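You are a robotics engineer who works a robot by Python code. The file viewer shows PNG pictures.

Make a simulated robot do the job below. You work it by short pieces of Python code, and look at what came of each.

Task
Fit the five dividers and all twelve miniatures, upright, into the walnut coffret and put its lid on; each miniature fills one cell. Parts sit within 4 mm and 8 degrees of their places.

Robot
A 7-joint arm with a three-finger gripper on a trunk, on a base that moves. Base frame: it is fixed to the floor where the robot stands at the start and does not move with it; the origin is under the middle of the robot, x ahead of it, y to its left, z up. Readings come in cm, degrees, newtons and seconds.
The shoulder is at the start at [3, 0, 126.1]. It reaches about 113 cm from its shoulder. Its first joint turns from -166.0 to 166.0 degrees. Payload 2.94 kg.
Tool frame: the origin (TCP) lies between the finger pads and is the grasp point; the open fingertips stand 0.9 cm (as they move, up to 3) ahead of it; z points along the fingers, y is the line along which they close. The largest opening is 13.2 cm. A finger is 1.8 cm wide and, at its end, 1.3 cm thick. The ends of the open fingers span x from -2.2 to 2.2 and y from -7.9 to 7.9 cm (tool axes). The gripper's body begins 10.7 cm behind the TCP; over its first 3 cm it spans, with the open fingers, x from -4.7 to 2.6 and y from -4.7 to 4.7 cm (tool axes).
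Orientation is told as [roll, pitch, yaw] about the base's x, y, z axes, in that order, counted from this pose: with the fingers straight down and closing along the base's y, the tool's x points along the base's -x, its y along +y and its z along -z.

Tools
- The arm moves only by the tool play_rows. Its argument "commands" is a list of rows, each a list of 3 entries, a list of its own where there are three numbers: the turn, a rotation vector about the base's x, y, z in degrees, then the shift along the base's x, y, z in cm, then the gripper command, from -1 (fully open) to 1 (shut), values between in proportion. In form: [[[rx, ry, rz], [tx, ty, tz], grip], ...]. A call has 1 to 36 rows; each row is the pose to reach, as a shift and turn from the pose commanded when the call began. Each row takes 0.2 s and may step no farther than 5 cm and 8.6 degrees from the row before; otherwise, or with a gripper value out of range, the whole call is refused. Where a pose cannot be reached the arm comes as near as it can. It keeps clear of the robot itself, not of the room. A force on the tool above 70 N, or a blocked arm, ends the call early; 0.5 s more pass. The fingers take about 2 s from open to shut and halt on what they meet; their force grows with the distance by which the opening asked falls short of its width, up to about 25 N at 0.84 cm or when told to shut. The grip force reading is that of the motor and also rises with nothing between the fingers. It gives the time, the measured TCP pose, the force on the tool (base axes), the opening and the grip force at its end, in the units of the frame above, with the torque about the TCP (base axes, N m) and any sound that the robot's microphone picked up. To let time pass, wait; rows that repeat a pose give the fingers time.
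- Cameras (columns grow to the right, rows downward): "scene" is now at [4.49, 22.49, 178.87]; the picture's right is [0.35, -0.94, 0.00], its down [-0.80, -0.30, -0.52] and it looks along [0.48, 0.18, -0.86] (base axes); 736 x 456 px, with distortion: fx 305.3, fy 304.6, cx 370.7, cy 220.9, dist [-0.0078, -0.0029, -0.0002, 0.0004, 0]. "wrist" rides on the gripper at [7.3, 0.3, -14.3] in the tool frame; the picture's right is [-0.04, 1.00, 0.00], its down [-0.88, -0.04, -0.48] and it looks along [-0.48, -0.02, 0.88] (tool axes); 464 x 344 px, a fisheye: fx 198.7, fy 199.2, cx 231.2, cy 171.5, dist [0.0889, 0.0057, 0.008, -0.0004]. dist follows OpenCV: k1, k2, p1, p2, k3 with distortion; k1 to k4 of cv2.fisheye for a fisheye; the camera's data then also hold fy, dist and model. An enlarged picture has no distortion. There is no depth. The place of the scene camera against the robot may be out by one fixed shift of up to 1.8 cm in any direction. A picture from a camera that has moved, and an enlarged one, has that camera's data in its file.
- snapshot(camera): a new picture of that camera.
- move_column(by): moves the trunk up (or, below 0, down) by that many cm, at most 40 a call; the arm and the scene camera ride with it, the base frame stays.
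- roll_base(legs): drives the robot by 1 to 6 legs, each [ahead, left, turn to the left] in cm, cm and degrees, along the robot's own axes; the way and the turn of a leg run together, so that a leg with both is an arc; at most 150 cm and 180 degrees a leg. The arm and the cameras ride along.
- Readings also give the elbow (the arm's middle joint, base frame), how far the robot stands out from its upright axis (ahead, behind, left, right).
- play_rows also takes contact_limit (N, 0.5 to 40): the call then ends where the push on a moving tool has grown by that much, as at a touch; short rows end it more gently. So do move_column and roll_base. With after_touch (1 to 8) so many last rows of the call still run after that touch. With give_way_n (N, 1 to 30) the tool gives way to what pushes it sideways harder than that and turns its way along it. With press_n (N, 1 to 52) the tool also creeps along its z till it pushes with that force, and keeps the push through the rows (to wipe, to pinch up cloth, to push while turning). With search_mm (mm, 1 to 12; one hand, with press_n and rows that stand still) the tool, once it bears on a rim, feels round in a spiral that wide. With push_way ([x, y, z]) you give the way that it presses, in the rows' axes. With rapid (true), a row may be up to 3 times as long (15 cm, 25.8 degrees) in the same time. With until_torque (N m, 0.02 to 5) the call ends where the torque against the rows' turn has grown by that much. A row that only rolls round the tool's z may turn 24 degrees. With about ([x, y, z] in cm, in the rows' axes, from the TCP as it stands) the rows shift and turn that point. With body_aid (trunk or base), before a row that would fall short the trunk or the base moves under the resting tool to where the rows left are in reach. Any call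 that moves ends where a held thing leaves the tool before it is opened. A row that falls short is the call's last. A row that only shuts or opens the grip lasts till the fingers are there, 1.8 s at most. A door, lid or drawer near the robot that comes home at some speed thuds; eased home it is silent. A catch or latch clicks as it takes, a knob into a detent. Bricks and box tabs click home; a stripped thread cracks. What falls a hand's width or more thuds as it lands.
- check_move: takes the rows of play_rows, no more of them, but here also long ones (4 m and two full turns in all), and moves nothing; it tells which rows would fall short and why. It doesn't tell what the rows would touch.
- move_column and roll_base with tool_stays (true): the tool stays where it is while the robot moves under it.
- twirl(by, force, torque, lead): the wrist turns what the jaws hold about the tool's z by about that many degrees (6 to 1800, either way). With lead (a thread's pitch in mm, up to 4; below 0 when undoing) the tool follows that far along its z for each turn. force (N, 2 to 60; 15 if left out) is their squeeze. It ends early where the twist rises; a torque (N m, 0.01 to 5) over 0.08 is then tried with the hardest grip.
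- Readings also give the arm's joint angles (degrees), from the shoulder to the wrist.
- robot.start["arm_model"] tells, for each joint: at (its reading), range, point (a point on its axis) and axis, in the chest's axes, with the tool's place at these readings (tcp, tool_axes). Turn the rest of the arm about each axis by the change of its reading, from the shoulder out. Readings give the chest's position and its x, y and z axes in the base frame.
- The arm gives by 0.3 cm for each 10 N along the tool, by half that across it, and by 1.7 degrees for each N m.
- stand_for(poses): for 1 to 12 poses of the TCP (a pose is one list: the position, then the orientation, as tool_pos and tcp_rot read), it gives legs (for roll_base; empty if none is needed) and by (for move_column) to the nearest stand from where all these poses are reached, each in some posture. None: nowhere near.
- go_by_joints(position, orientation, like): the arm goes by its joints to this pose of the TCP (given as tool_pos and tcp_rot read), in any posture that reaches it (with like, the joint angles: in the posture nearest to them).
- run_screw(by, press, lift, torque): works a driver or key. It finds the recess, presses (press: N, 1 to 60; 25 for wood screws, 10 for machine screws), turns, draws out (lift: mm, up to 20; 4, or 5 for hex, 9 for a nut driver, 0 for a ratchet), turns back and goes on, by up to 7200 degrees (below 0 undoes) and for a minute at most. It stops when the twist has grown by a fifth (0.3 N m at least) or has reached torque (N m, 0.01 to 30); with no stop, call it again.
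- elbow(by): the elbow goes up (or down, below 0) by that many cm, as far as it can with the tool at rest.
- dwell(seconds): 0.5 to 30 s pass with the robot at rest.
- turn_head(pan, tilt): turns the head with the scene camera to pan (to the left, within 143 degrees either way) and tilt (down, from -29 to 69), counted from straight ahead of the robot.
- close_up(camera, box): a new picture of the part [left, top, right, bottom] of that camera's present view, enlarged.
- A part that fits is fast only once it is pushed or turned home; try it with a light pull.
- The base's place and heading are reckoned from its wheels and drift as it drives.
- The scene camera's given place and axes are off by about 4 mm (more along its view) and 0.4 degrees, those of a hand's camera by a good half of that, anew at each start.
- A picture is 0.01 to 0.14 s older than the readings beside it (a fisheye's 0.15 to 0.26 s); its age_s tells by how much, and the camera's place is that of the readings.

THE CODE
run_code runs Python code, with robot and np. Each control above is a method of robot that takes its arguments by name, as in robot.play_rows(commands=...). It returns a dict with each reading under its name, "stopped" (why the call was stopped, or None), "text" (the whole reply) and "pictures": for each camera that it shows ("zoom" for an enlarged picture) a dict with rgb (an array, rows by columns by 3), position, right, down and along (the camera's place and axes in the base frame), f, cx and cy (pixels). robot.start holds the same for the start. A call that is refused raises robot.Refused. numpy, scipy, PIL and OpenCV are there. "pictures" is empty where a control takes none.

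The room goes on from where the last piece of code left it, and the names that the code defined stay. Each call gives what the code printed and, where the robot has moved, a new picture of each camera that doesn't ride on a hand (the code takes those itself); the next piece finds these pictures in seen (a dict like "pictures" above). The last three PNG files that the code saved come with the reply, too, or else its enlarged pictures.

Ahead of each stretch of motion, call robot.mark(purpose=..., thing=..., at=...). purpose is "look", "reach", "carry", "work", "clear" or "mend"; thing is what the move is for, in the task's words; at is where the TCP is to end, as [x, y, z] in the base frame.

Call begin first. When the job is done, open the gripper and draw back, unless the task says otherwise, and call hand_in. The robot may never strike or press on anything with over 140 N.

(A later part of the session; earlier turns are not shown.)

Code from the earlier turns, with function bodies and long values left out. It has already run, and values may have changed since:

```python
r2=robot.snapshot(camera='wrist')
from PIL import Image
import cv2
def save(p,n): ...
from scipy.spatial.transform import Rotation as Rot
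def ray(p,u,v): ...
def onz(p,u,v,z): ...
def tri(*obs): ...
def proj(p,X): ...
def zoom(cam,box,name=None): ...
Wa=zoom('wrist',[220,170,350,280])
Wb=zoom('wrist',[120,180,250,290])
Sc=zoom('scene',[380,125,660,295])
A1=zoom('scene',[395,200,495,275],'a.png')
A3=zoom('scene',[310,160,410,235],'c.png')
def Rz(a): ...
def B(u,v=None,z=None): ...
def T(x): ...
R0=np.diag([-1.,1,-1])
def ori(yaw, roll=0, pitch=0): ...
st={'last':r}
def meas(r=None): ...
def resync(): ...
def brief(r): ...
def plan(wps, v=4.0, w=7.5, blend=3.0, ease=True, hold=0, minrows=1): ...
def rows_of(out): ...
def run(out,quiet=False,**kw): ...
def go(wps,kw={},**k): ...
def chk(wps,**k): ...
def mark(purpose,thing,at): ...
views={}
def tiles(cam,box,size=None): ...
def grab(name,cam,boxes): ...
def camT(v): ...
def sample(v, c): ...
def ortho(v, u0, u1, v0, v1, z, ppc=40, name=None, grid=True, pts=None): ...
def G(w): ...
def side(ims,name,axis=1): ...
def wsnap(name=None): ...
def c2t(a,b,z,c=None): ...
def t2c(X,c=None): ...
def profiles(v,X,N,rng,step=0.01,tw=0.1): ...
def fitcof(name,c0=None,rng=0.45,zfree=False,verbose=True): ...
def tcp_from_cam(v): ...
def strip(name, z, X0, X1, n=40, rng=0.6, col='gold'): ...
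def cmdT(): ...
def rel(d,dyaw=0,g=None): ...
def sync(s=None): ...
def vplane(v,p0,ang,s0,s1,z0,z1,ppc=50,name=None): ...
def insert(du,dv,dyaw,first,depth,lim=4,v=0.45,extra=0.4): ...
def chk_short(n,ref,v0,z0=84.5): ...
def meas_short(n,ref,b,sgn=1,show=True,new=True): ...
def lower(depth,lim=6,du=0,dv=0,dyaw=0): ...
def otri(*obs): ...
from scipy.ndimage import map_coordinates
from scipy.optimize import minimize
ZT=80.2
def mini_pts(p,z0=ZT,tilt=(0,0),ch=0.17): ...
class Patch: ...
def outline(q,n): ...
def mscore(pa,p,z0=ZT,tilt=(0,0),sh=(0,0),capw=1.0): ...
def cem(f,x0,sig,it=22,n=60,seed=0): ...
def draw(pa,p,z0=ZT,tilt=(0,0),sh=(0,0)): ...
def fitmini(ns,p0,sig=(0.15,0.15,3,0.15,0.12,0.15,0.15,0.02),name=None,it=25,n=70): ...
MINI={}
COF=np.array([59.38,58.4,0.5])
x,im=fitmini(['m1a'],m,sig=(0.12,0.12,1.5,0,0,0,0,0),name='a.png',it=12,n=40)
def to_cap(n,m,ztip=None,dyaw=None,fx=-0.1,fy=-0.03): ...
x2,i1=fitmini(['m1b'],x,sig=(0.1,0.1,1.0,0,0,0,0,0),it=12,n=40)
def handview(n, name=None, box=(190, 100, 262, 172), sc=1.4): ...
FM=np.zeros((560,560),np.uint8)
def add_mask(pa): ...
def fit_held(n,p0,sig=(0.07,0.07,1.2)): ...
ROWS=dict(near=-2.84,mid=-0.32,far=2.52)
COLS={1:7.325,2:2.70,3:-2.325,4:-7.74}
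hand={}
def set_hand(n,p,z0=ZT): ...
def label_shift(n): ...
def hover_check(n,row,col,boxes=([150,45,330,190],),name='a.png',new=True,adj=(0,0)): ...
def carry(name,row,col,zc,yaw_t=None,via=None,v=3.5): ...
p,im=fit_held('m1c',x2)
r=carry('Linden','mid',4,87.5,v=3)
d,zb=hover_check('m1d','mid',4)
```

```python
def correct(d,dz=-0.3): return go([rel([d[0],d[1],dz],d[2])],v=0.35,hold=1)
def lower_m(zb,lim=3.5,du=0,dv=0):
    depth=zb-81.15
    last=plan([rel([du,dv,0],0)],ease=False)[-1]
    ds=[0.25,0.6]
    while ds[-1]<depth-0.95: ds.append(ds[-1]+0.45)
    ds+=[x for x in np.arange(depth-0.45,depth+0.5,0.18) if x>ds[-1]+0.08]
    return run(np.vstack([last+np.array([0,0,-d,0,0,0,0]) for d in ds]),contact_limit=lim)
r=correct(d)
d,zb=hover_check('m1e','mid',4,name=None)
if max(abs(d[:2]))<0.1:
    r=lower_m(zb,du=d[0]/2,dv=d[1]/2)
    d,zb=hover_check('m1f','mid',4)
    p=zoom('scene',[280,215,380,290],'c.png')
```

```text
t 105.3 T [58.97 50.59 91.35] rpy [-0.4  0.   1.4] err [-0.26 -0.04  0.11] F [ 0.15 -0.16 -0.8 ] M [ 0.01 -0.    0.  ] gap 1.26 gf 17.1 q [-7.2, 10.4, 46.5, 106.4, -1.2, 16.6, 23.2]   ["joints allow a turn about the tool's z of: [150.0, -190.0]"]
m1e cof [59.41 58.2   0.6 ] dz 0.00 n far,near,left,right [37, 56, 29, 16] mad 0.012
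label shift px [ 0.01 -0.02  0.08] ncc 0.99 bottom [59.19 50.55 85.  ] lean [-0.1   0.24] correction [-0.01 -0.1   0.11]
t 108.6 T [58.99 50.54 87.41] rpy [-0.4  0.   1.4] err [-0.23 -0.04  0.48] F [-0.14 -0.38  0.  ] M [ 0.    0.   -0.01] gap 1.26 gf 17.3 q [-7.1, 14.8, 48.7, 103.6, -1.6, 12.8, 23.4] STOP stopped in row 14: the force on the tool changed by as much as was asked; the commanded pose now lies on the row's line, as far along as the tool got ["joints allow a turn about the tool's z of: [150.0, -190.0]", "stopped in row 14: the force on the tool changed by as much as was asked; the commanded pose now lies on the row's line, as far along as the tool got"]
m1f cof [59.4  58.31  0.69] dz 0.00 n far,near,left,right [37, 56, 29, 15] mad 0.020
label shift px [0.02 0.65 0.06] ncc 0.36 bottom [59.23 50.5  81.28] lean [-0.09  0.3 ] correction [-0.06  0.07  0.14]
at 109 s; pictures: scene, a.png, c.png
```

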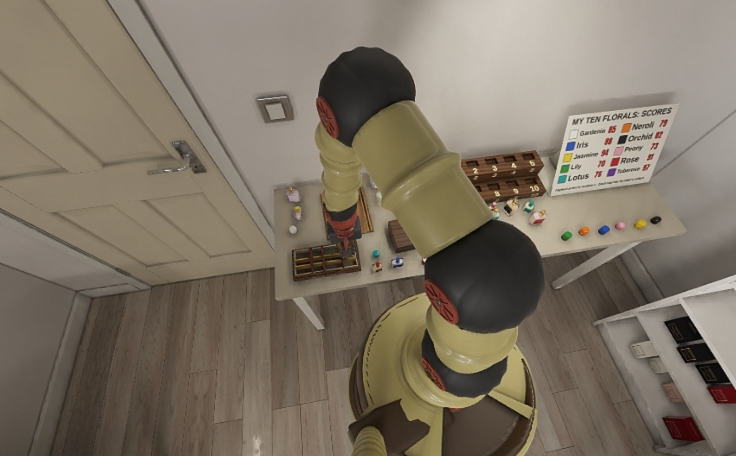

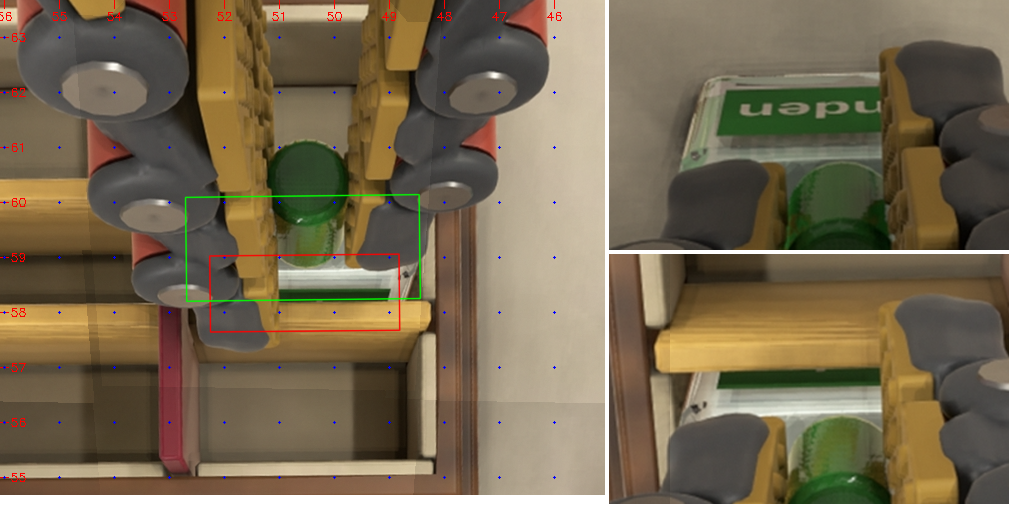

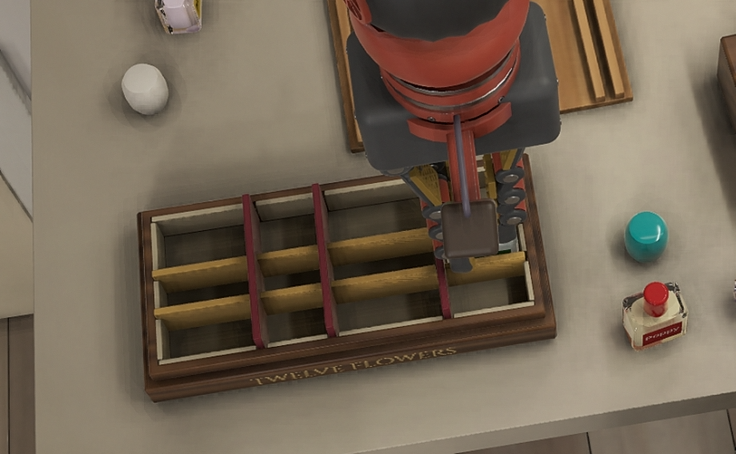

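```python
print('jasmine top',otri(('w21',74.6,25.75,84.3),('w9',76.85,26.6,84.5)))
print('lily top',otri(('w21',82.1,33.3,84.3),('w9',84.2,33.6,84.5)))
side([ortho(n,70,92,14,40,80.0,ppc=26) for n in ['w21','w9']],'a.png')
ortho('s21',50,95,-30,10,80.0,ppc=22,name='b.png');
```

```text
jasmine top (array([74.9 , 29.14, 87.77]), array([0.13, 0.13]))
lily top (array([81.03, 35.03, 87.65]), array([0., 0.]))
at 109 s; pictures: a.png, b.png
```

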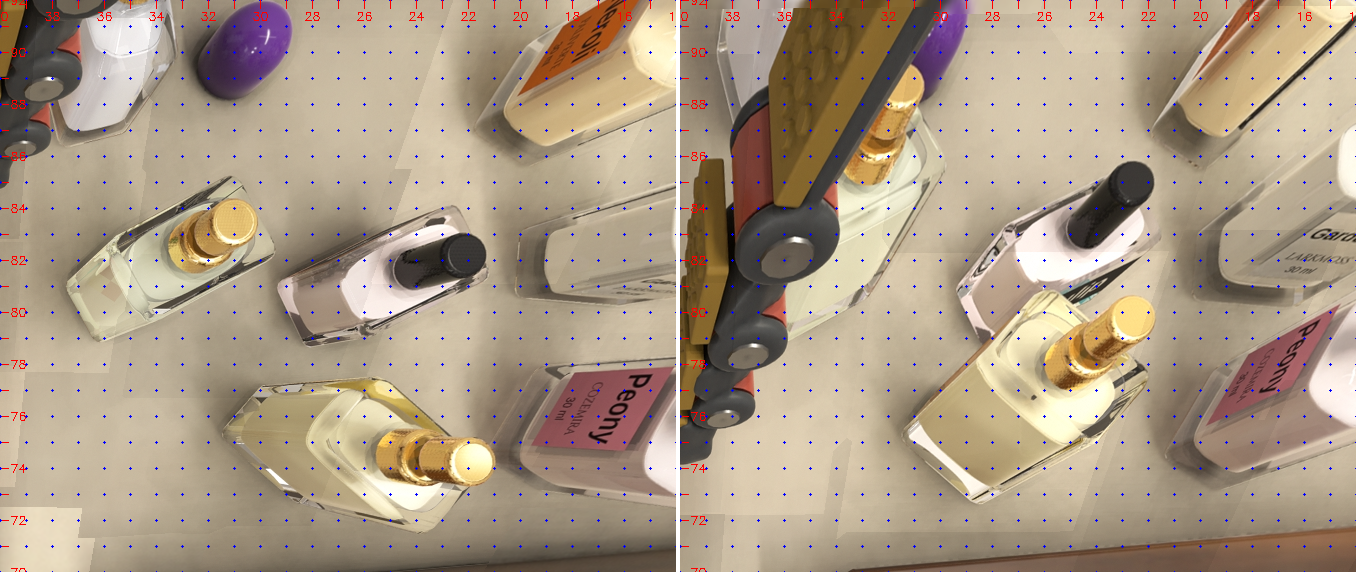

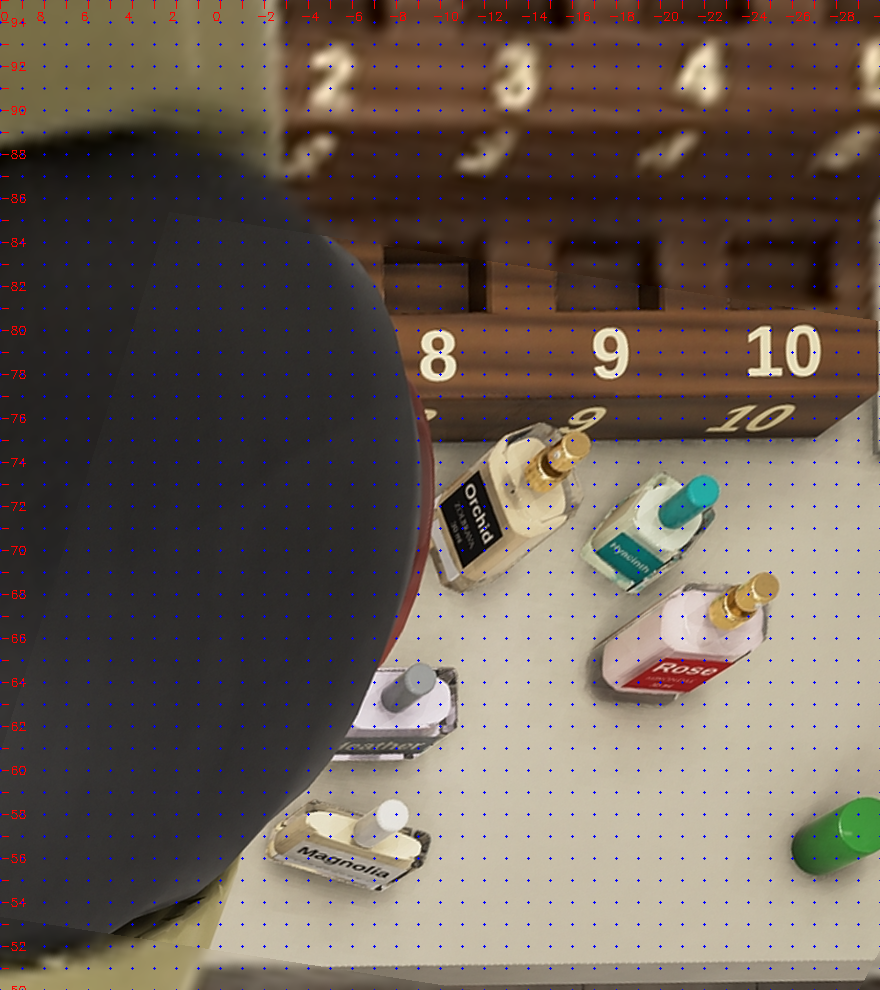

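```python
def setZ(z):
    global ZT
    ZT=z
    mini_pts.__defaults__=(z,(0,0),0.17); Patch.__init__.__defaults__=(z,60,1.0); mscore.__defaults__=(z,(0,0),(0,0),1.0); draw.__defaults__=(z,(0,0),(0,0)); set_hand.__defaults__=(z,)
def release(name,gap=2.2,up=0.05):
    sync(); p=T(st['P']); mark('clear',name+' miniature',[p[0],p[1],92])
    return go([rel([0,0,up],0,G(gap))])
def approach(name,m,yaw,zc=92.5,zh=88.7,via=None,gap=2.7,v=3.5):
    p0=T(st['P']); mark('reach',name+' miniature',[m[0],m[1],ZT+6.4])
    wps=[([p0[0],p0[1],zc],None,None)]+(via or [])+[([m[0],m[1],zc],ori(yaw),G(gap)),([m[0],m[1],zh],ori(yaw),None)]
    return go(wps,v=v,w=7.5,blend=1.5,hold=1)
setZ(80.0)
MINI['Tulip'],i2=fitmini(['w9','w21'],[80.9,26.7,23,4.7,2.72,3.08,5.0,0.65],sig=(0.1,0.1,2,0.05,0.05,0.05,0.05,0),it=14,n=40)
r=release('Linden')
m=MINI['Tulip']
r=approach('Tulip',m,m[2],zc=93,zh=88.6)
grab('m2a','wrist',[[170,70,290,190]]); print(tcp_from_cam(views['m2a']))
x,im=fitmini(['m2a'],m,sig=(0.12,0.12,1.5,0.05,0.05,0,0,0),it=14,n=40); side([im,i2],'a.png')
p=zoom('scene',[280,215,380,290],'c.png')
```

```text
['w9', 'w21'] [80.86 26.75 24.31  4.85  2.62  3.08  4.98  0.65] score 0.69 [-0.05 -0.    0.08 -0.06]
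t 109.3 T [58.95 50.5  87.54] rpy [-0.5  0.   1.4] err [-0.12 -0.05 -0.14] F [-0.8   0.72 -0.3 ] M [0.02 0.   0.03] gap 2.23 gf 0.1 q [-7.0, 14.8, 48.7, 103.6, -1.8, 12.9, 23.5]   ["joints allow a turn about the tool's z of: [150.0, -190.0]"]
t 113.5 T [80.72 26.78 88.4 ] rpy [ 0.1 -0.3 24.2] err [-0.13  0.04 -0.2 ] F [-0.33 -0.31 -0.1 ] M [ 0.   -0.02  0.01] gap 2.71 gf 0.0 q [23.7, 33.0, 36.6, 79.3, 0.6, 30.8, -32.2]   ["joints allow a turn about the tool's z of: [200.0, -140.0]"]
(array([80.76, 26.77, 88.4 ]), array([ 0.24, -0.25, 24.33]))
['m2a'] [80.72 27.15 26.65  4.78  2.83  3.08  4.98  0.65] score 0.68 [0. 0.]
at 114 s; pictures: scene, a.png, c.png
```

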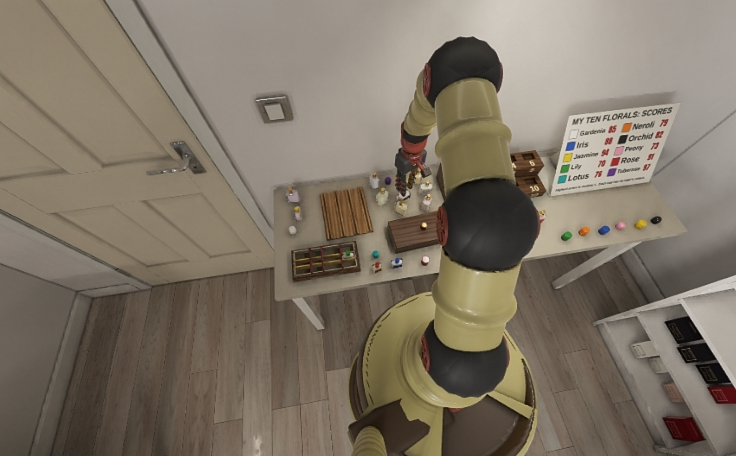

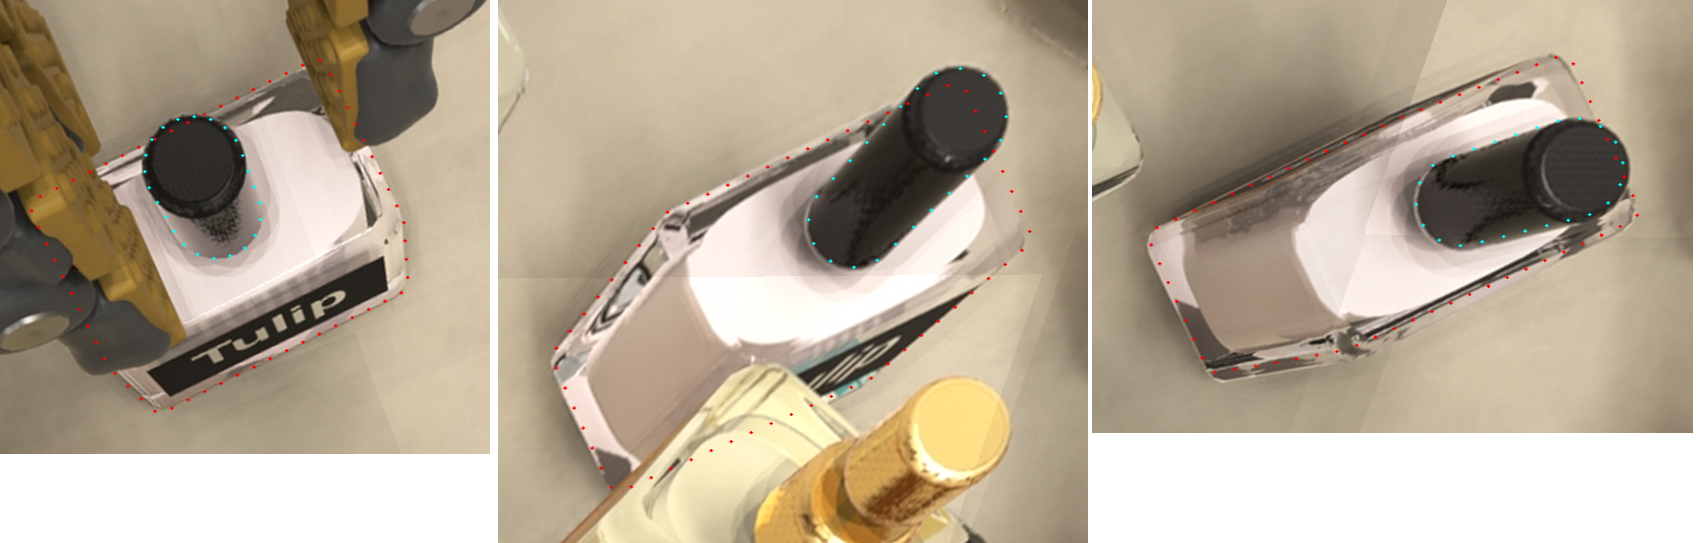

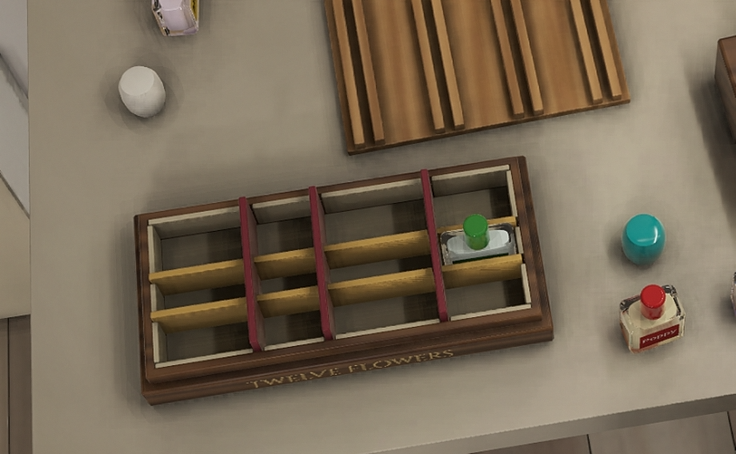

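```python
def fitz(ns,p0,sig=(0.15,0.15,1.5,0,0,0.03,0.03,0),zs=0.2,it=22,n=60):
    pas=[Patch(k,p0) for k in ns]; m=len(ns)
    def f(x): return sum(mscore(pa,x[:8],z0=x[8],sh=x[9+2*i:11+2*i]) for i,pa in enumerate(pas))/m-0.4*(x[9:]**2).sum()/m
    x,sc=cem(f,np.r_[p0,ZT,np.zeros(2*m)],np.r_[sig,zs,np.full(2*m,0.05)],it=it,n=n)
    print(ns,x[:8],'z0 %.2f score %.2f'%(x[8],sc),x[9:])
    return x[:8],x[8],side([draw(pa,x[:8],z0=x[8],sh=x[9+2*i:11+2*i]) for i,pa in enumerate(pas)],None)
setZ(80.3)
x,z0,im=fitz(['m2a','w9','w21'],[80.65,27.1,25.5,4.72,2.73,3.08,5.02,0.65])
Image.fromarray(im).save('a.png')
x_,z_,_=fitz(['m1a','w1','w2','w18'],[72.07,63.8,-52,3.9,1.55,3.08,5.02,0.65],it=16)
```

```text
['m2a', 'w9', 'w21'] [80.71 26.99 26.45  4.72  2.73  3.16  5.05  0.65] z0 80.28 score 0.78 [-0.11  0.11 -0.19  0.03  0.11 -0.03]
['m1a', 'w1', 'w2', 'w18'] [ 72.07  63.69 -51.99   3.9    1.55   3.13   5.05   0.65] z0 80.13 score 0.71 [ 0.03  0.19 -0.04  0.01  0.01  0.    0.01  0.06]
at 114 s; pictures: a.png
```

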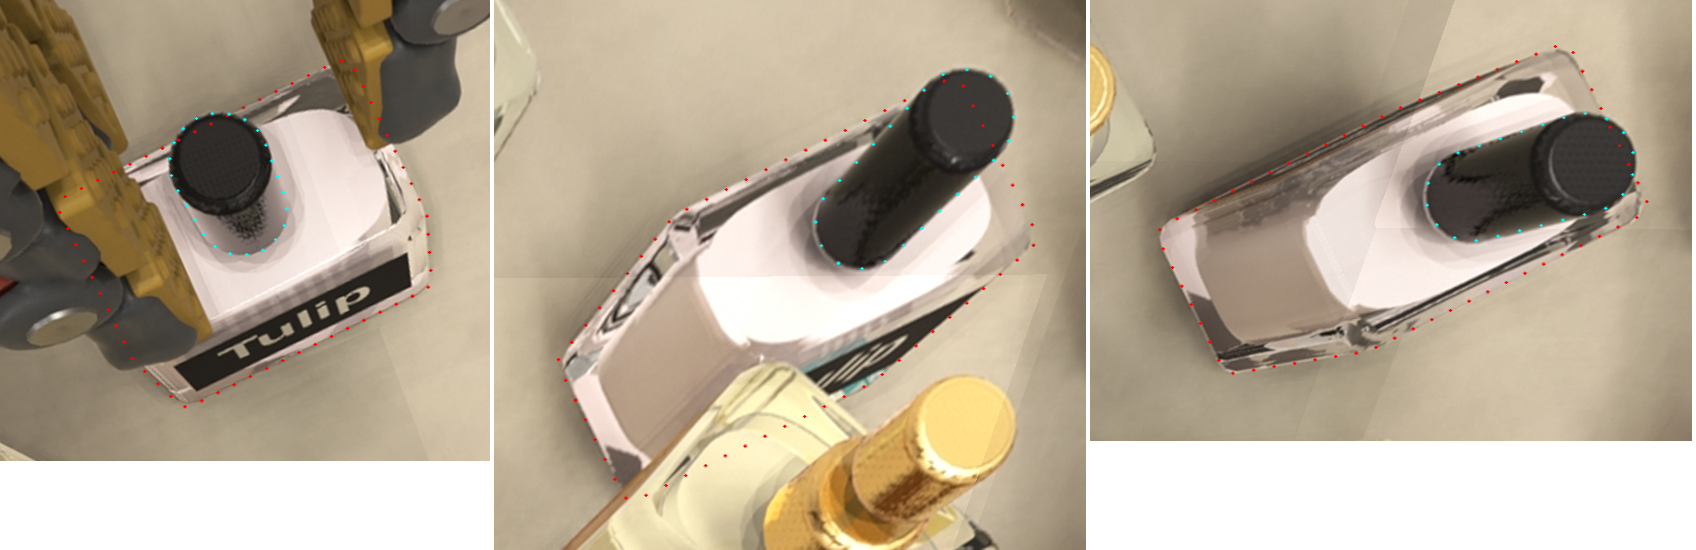

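```python
setZ(80.2)
WID={1:4.72,2:3.12,3:5.52,4:3.9}; DEP=dict(near=2.1,mid=1.55,far=2.73)
def model(u,v,yaw,row,col): return np.array([u,v,yaw,WID[col],DEP[row],3.12,5.05,0.65])
def grasp(tag,x,relyaw=0,turn=True):
    d=to_cap(tag+'a',x); e=tcp_from_cam(views[tag+'a'])[1]
    dy=((x[2]-relyaw-e[2]+90)%180-90) if turn else 0
    print('to cap',d,'dyaw %.1f'%dy)
    r=go([rel([d[0],d[1],-0.45],dy),rel(d,dy)],v=1.2,w=5,blend=0.2,hold=1,kw=dict(contact_limit=5))
    assert not r['stopped']
    grab(tag+'b','wrist',[[185,90,265,170]])
    x2,i1=fitmini([tag+'b'],x,sig=(0.1,0.1,0.7,0,0,0,0,0),it=12,n=40); d=to_cap(tag+'b',x2); print('left over',d)
    assert max(abs(d[:2]))<0.35
    r=go([rel([d[0]*0.7,d[1]*0.7,0],0,G(0.5))],hold=3)
    grab(tag+'c','wrist',[[185,90,265,170]])
    p,im=fit_held(tag+'c',x2); set_hand(tag+'c',p); side([i1,im],'b.png')
    assert 1.0<r['finger_gap']<1.45
    return p
x,im=fitmini(['m2a'],model(80.65,27.12,26.5,'far',1),sig=(0.1,0.1,1,0,0,0,0,0),it=12,n=40)
p=grasp('m2',x)
```

```text
['m2a'] [80.62 27.1  26.76  4.72  2.73  3.12  5.05  0.65] score 0.68 [0. 0.]
to cap [-0.24  0.31 -1.75] dyaw 2.4
t 114.8 T [80.58 26.92 86.84] rpy [ 0.3  0.  26.8] err [-0.04 -0.13 -0.01] F [-1.14  0.1   0.1 ] M [ 0.    0.01 -0.01] gap 2.71 gf 0.1 q [23.5, 34.7, 37.0, 78.4, 0.7, 29.8, -34.8]   ["joints allow a turn about the tool's z of: [200.0, -130.0]"]
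['m2b'] [80.69 26.85 26.08  4.72  2.73  3.12  5.05  0.65] score 0.63 [0. 0.]
left over [-0.08 -0.14 -0.08]
t 116.3 T [80.63 27.   86.61] rpy [ 0.1  0.4 26.8] err [ 0.07  0.04 -0.24] F [-0.42  0.9   0.1 ] M [-0.01  0.01  0.02] gap 1.24 gf 15.5 q [23.4, 34.8, 36.9, 78.3, -0.2, 30.1, -33.9]   ['mean force: [-0.14, 0.21, 0.15]', "joints allow a turn about the tool's z of: [200.0, -130.0]"]
held [80.78 26.81 26.12] score 0.38 cap in tool [-0.04 -0.02  2.06] rel yaw -0.8
at 116 s; pictures: scene, b.png
```

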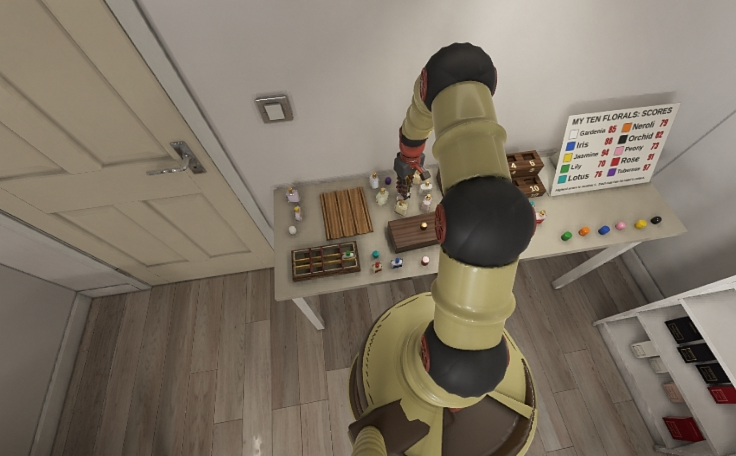

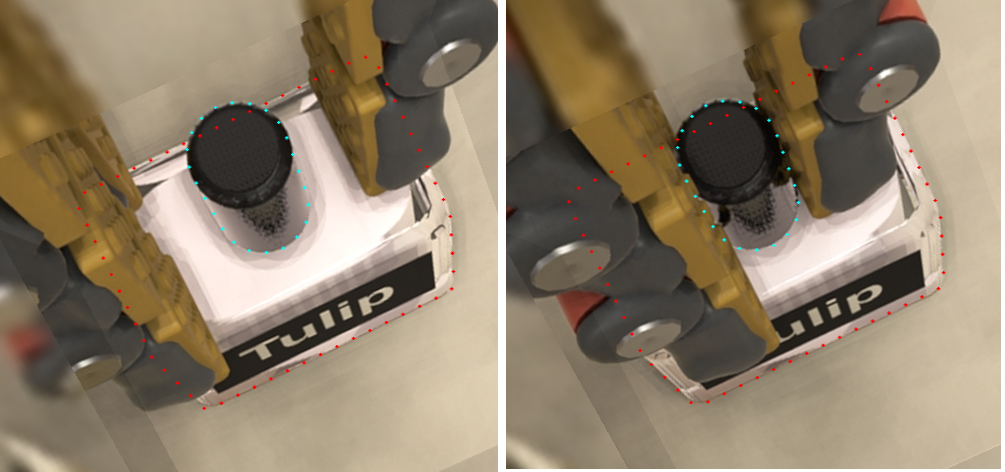

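```python
def place(tag,row,col,d,zb,tol=0.1):
    if max(abs(d[:2]))>0.07 or abs(d[2])>1.0:
        r=correct(d,dz=min(-0.05,max(-0.4,84.95-zb)))
        d,zb=hover_check(tag+'e',row,col,name=None)
    if max(abs(d[:2]))<tol+0.03 and abs(d[2])<1.5:
        r=lower_m(zb,du=d[0]/2,dv=d[1]/2)
        d,zb=hover_check(tag+'f',row,col)
        p=zoom('scene',[280,215,380,290],'c.png')
    return d,zb
r=carry('Tulip','far',1,89.5)
d,zb=hover_check('m2d','far',1,boxes=([110,45,300,190],))
```

```text
t 121.2 T [61.81 65.7  91.59] rpy [0.1 0.1 1.5] err [-0.   -0.06 -0.02] F [-0.07  0.67 -0.9 ] M [-0.01  0.03 -0.04] gap 1.24 gf 14.7 q [-21.2, 20.1, 41.2, 93.2, 0.3, 25.2, 35.7]   ['mean force: [-0.27, -0.09, -0.87]', "joints allow a turn about the tool's z of: [130.0, -200.0]"]
m2d cof [59.46 58.19  0.47] dz 0.00 n far,near,left,right [40, 51, 25, 22] mad 0.008
label shift px [0.28 0.06 0.02] ncc 0.98 bottom [62.02 65.59 85.13] lean [-0.34 -0.01] correction [-0.1  -0.06 -0.24]
at 121 s; pictures: scene, a.png
```

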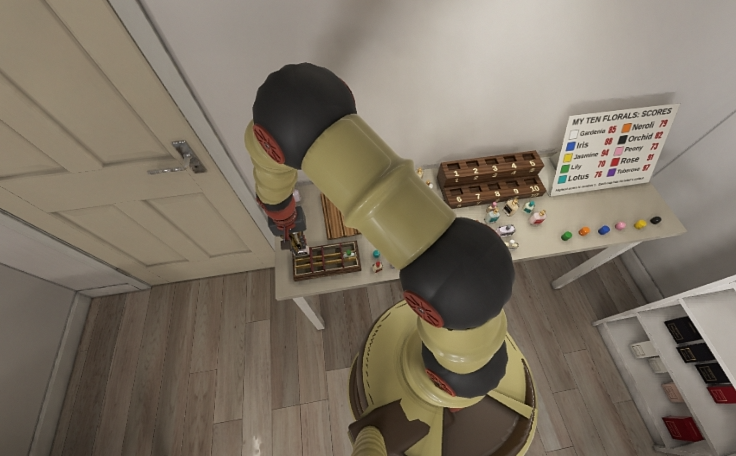

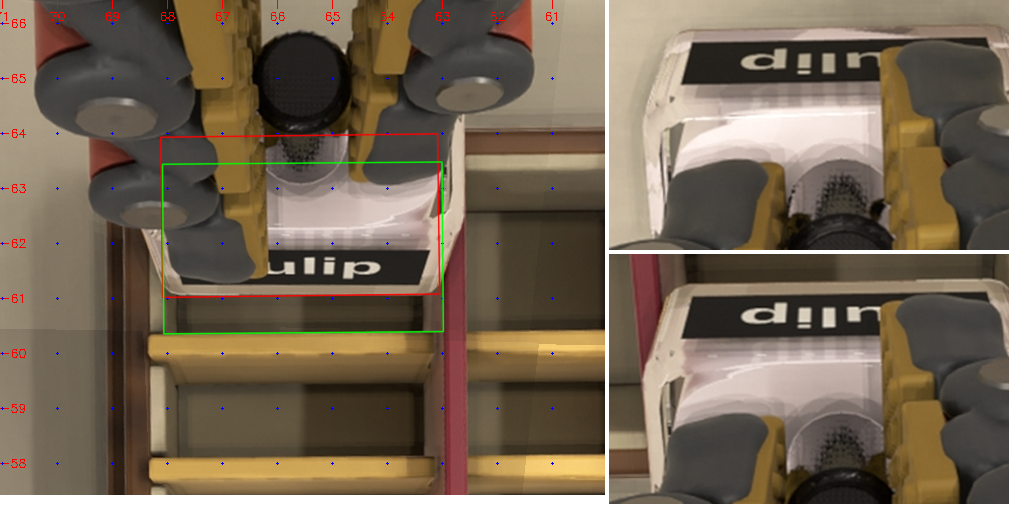

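```python
d,zb=place('m2','far',1,d,zb)
```

```text
t 121.9 T [61.67 65.61 91.49] rpy [0.  0.  1.5] err [-0.04 -0.09  0.06] F [-0.28  0.1  -0.6 ] M [-0.01  0.    0.01] gap 1.24 gf 15.6 q [-21.3, 20.0, 41.4, 93.4, 0.2, 24.9, 35.8]   ["joints allow a turn about the tool's z of: [130.0, -200.0]"]
m2e cof [59.2  58.29  0.31] dz 0.00 n far,near,left,right [40, 52, 25, 22] mad 0.019
label shift px [0.19 0.15 0.05] ncc 0.98 bottom [61.77 65.57 84.97] lean [-0.27  0.03] correction [-0.09  0.06 -0.43]
t 124.7 T [61.65 65.85 87.77] rpy [0.  0.1 1.5] err [-0.01  0.12  0.62] F [0.33 0.31 0.1 ] M [ 0.03 -0.02 -0.02] gap 1.24 gf 15.2 q [-21.4, 23.9, 42.8, 91.1, 0.3, 21.8, 35.9] STOP stopped in row 11: the force on the tool changed by as much as was asked; the commanded pose now lies on the row's line, as far along as the tool got ["joints allow a turn about the tool's z of: [130.0, -200.0]", "stopped in row 11: the force on the tool changed by as much as was asked; the commanded pose now lies on the row's line, as far along as the tool got"]
m2f cof [59.26 58.25  0.25] dz 0.00 n far,near,left,right [37, 53, 16, 22] mad 0.011
label shift px [1.   1.17 0.11] ncc 0.34 bottom [61.63 65.68 81.23] lean [-0.34 -0.03] correction [ 0.11 -0.09 -0.34]
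at 125 s; pictures: scene, a.png, c.png
```

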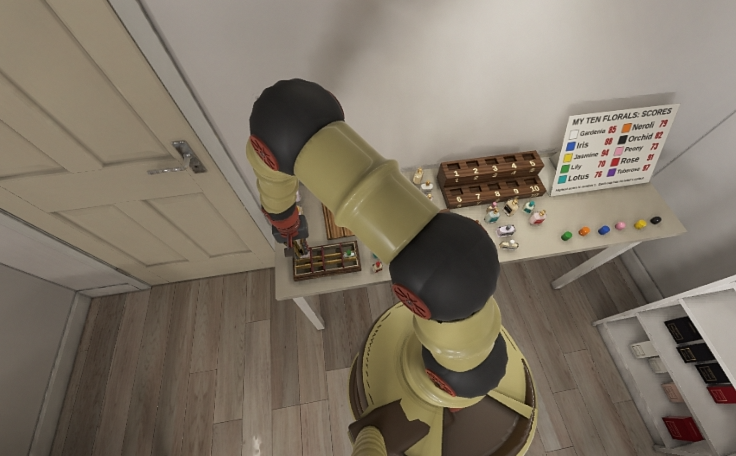

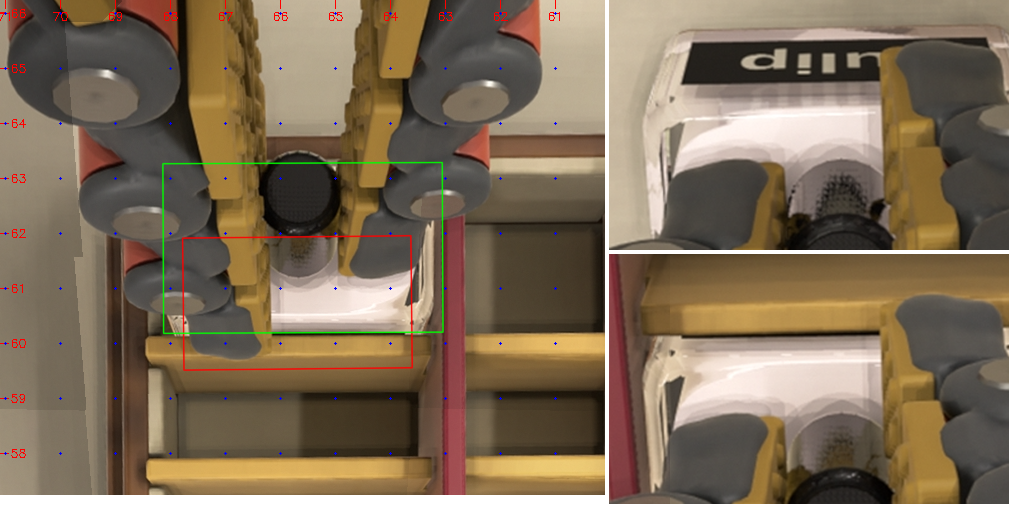

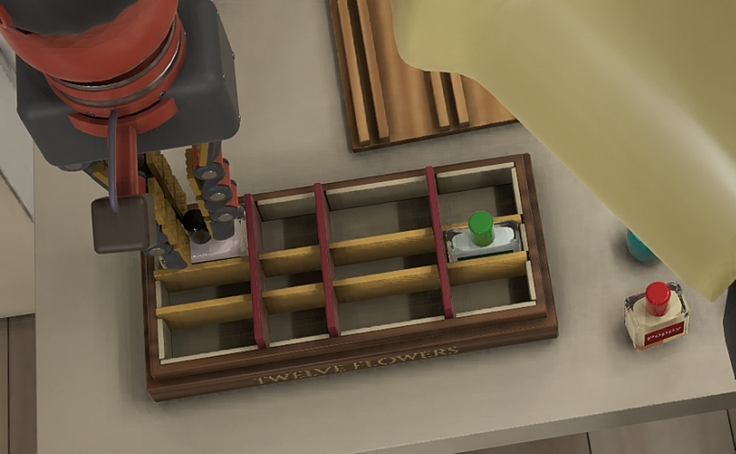

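```python
MINI['Poppy'],i1=fitmini(['w1'],model(54,41.7,14,'near',2),sig=(0.15,0.15,3,0.1,0.1,0,0,0),it=16,n=40)
MINI['Bluebell'],i2=fitmini(['w1'],model(54.4,35,0,'near',4),sig=(0.15,0.15,3,0.1,0.1,0,0,0),it=16,n=40)
side([i1,i2],'a.png')
print('bluebell',T(onz(Wb,444,140,85.25)),T(onz(Wa,79,174,85.25)),'poppy',T(onz(Wa,150,148,85.25)))
for n,q in dict(Marigold=(234,199),Violet=(160,231),Freesia=(208,286),Magnolia=(80,254),Heather=(104,289)).items(): print(n,T(onz(Wb,*q,85.25)))
for n,q in dict(Marigold=(21,329),Violet=(181,317),Freesia=(168,175),Magnolia=(348,323),Heather=(358,231),pink=(311,87),Hyacinth=(546,114)).items(): print(n,T(onz(A1,*q,85.25)))
print('tulip',T(onz(A3,314,180,85.25)))
views['A1']=dict(full=robot.start['pictures']['scene'],tiles=[A1,Sc,A3],cam='scene')
views['Wb']=dict(full=r2['pictures']['wrist'],tiles=[Wb,Wa],cam='wrist')
side([ortho('A1',50,80,-24,20,80.2,ppc=20),ortho('Wb',48,78,0,22,80.2,ppc=20)],'b.png');
```

```text
['w1'] [53.97 41.64  9.75  3.04  2.17  3.12  5.05  0.65] score 0.85 [0. 0.]
['w1'] [54.43 34.94  1.5   3.93  2.15  3.12  5.05  0.65] score 0.82 [0. 0.]
bluebell [54.43 34.51 85.25] [54.43 34.53 85.25] poppy [54.08 41.23 85.25]
Marigold [53.52 13.64 85.25]
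Violet [54.49  4.75 85.25]
Freesia [63.37  4.77 85.25]
Magnolia [54.18 -4.55 85.25]
Heather [59.58 -5.56 85.25]
Marigold [55.18 13.72 85.25]
Violet [55.97  4.76 85.25]
Freesia [65.08  4.89 85.25]
Magnolia [55.65 -4.53 85.25]
Heather [61.45 -5.78 85.25]
pink [71.21 -4.11 85.25]
Hyacinth [ 69.4  -17.94  85.25]
tulip [82.15 26.97 85.25]
at 125 s; pictures: a.png, b.png
```

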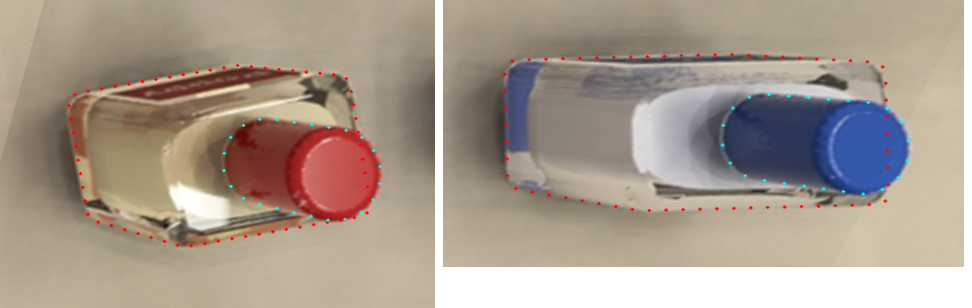

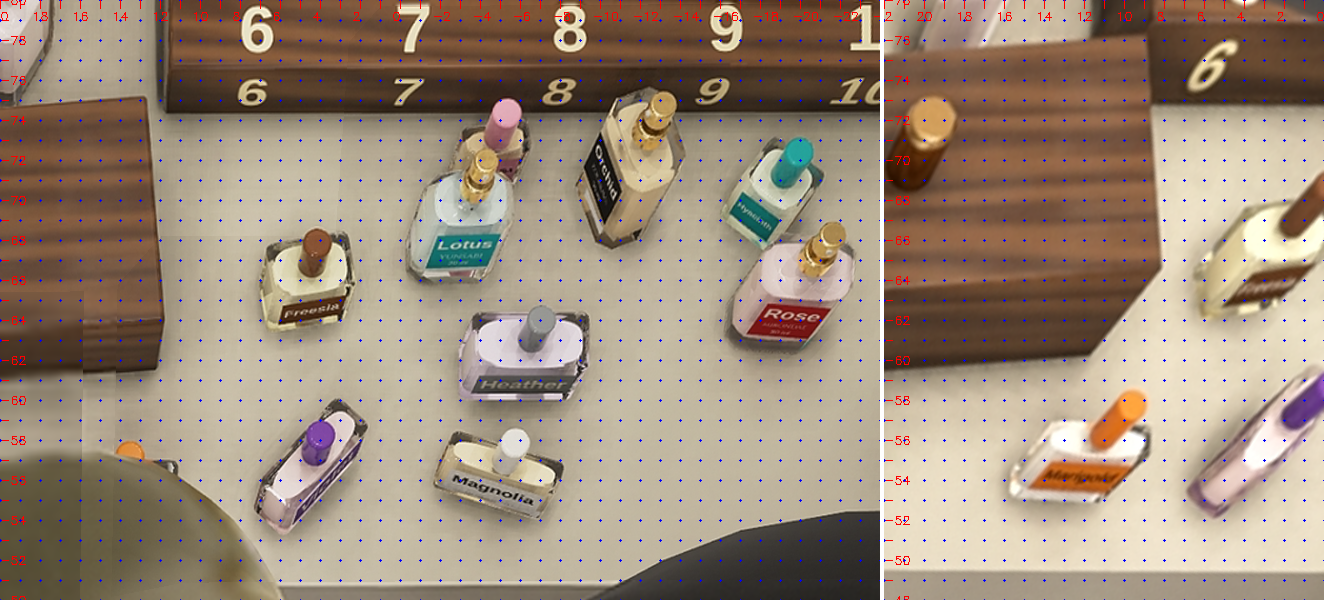

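```python
r=release('Tulip')
m=model(53.6,14.0,2,'mid',1)
r=approach('Marigold',m,17,zc=92.5,zh=89.0,v=4)
grab('m3a','wrist',[[170,70,290,190],[40,50,175,190]]); print(tcp_from_cam(views['m3a']))
x,im=fitmini(['m3a'],m,sig=(0.25,0.25,4,0.1,0.1,0,0,0),it=18,n=60,name='a.png')
ortho('m3a',48,78,-14,20,80.2,ppc=25,name='b.png')
p=zoom('scene',[280,215,380,290],'c.png')
```

```text
t 125.4 T [61.69 65.67 87.9 ] rpy [0.  0.2 1.1] err [ 0.11 -0.06  0.1 ] F [0.4  0.81 0.5 ] M [-0.02 -0.    0.  ] gap 2.24 gf 0.1 q [-21.4, 23.9, 42.7, 91.1, 0.2, 22.0, 36.4]   ["joints allow a turn about the tool's z of: [130.0, -200.0]"]
t 129.8 T [53.52 13.85 88.87] rpy [ 0.1  0.1 16.4] err [-0.08 -0.15 -0.13] F [-0.74  0.59 -0.3 ] M [0.01 0.01 0.03] gap 2.65 gf 0.1 q [48.6, 11.0, 49.5, 107.9, -0.3, 11.5, -48.5]   ["joints allow a turn about the tool's z of: [220.0, -120.0]"]
(array([53.59, 13.84, 88.9 ]), array([ 0.18, -0.02, 16.45]))
['m3a'] [53.81 14.02 -2.9   4.72  1.53  3.12  5.05  0.65] score 0.65 [0. 0.]
at 130 s; pictures: scene, a.png, b.png, c.png
```

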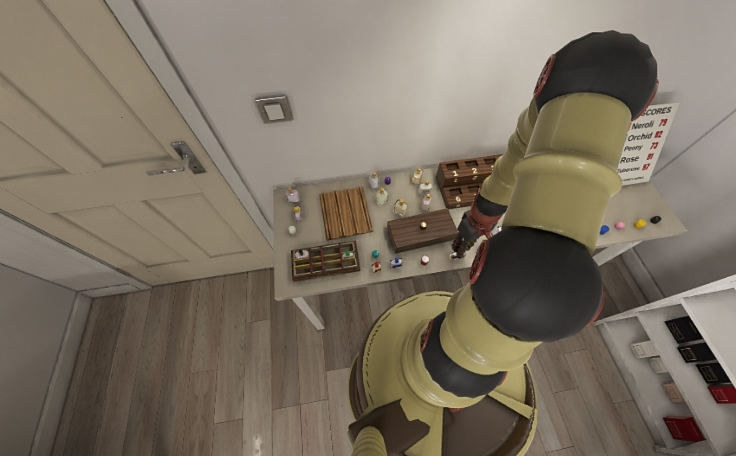

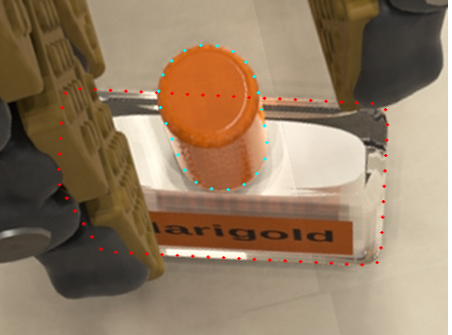

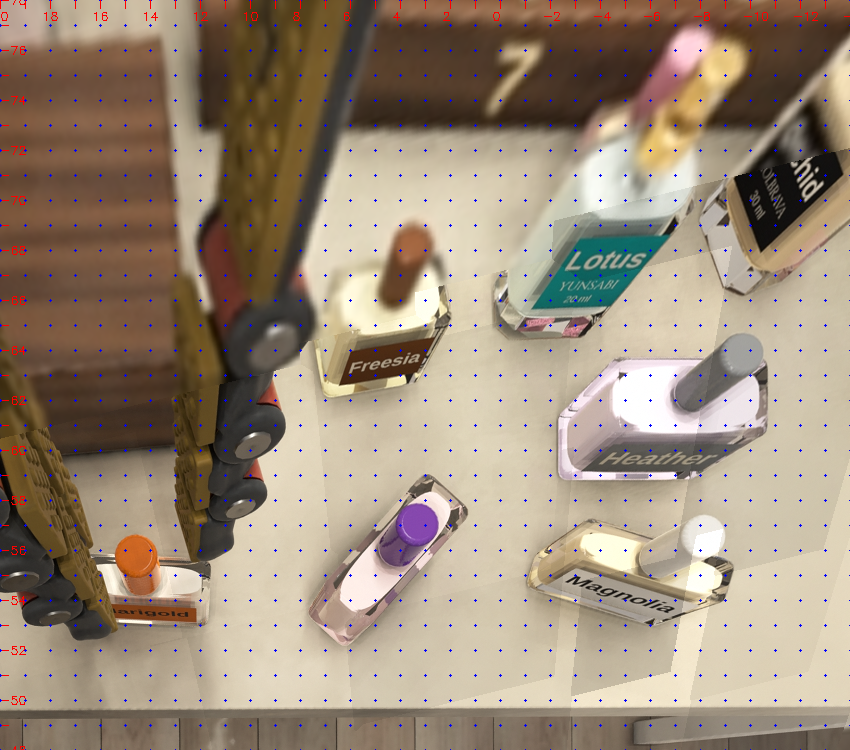

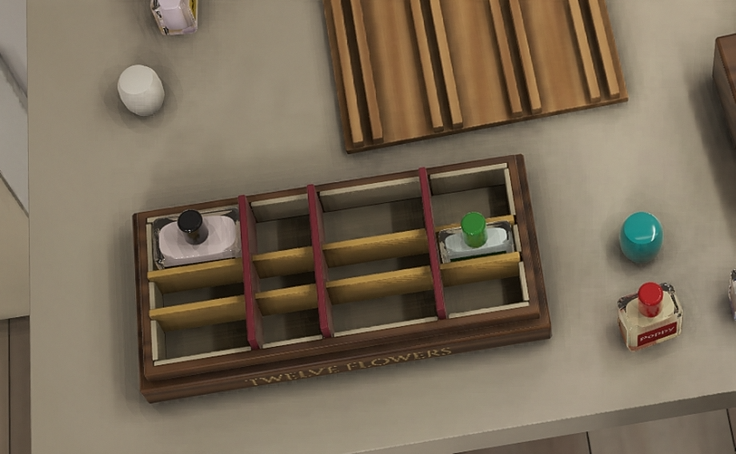

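```python
ims=[]
for n,m_ in dict(Violet=model(54.7,5.1,50,'mid',3),Freesia=model(63.7,5.1,8,'far',4),Magnolia=model(54.5,-4.1,-17,'near',3),Heather=model(60.1,-5.2,0,'far',3)).items():
    MINI[n],im=fitmini(['m3a'],m_,sig=(0.2,0.2,3,0.12,0.12,0,0,0),it=16,n=50); ims.append(cv2.resize(im,None,fx=0.6,fy=0.6,interpolation=cv2.INTER_AREA))
side(ims,'c.png')
x=np.r_[x[:3],model(0,0,0,'mid',1)[3:]]
p=grasp('m3',x,relyaw=-16)
r=carry('Marigold','mid',1,88,v=4)
d,zb=hover_check('m3d','mid',1,boxes=([110,45,300,190],))
```

```text
['m3a'] [54.8   5.2  47.41  5.52  1.71  3.12  5.05  0.65] score 0.84 [0. 0.]
['m3a'] [63.64  5.37  9.84  3.92  2.6   3.12  5.05  0.65] score 0.53 [0. 0.]
['m3a'] [ 54.4   -3.78 -10.94   5.41   1.91   3.12   5.05   0.65] score 0.53 [0. 0.]
['m3a'] [60.12 -4.98  0.46  5.45  2.67  3.12  5.05  0.65] score 0.76 [0. 0.]
to cap [ 0.11  0.18 -2.25] dyaw -3.3
t 131.3 T [53.74 14.11 86.79] rpy [-0.1  0.  13.3] err [ 0.03 -0.07  0.04] F [-0.49 -0.46  0.2 ] M [-0.01 -0.01 -0.01] gap 2.65 gf 0.0 q [48.2, 13.6, 50.8, 106.1, 0.4, 9.2, -45.7]   ["joints allow a turn about the tool's z of: [210.0, -120.0]"]
['m3b'] [53.75 13.78 -2.27  4.72  1.55  3.12  5.05  0.65] score 0.62 [0. 0.]
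left over [-0.16 -0.26 -0.01]
t 132.8 T [53.7  13.86 86.7 ] rpy [ 0.   0.  13.3] err [ 0.1  -0.14 -0.05] F [-0.56  0.21  1.  ] M [-0.01  0.01  0.  ] gap 1.24 gf 15.8 q [48.4, 13.7, 50.8, 106.0, 0.2, 9.4, -45.8]   ['mean force: [-0.12, 0.05, -0.06]', "joints allow a turn about the tool's z of: [210.0, -120.0]"]
held [53.89 13.93 -4.91] score 0.34 cap in tool [-0.17 -0.05  2.13] rel yaw -18.3
t 137.7 T [58.94 65.46 91.7 ] rpy [-0.1  0.  18.7] err [ 0.12 -0.25  0.02] F [-0.09  0.03 -0.1 ] M [-0.02  0.01 -0.01] gap 1.24 gf 16.5 q [-23.3, 17.8, 42.3, 96.4, -0.1, 23.3, 20.8]   ['mean force: [0.02, 0.09, -0.5]', "joints allow a turn about the tool's z of: [150.0, -190.0]"]
m3d cof [59.36 58.13  0.54] dz 0.00 n far,near,left,right [43, 55, 11, 24] mad 0.004
label shift px [-0.51  0.49 -0.3 ] ncc 0.90 bottom [59.1  65.49 85.06] lean [0.03 0.17] correction [-0.13 -0.04 -0.31]
at 138 s; pictures: scene, c.png, b.png, a.png
```

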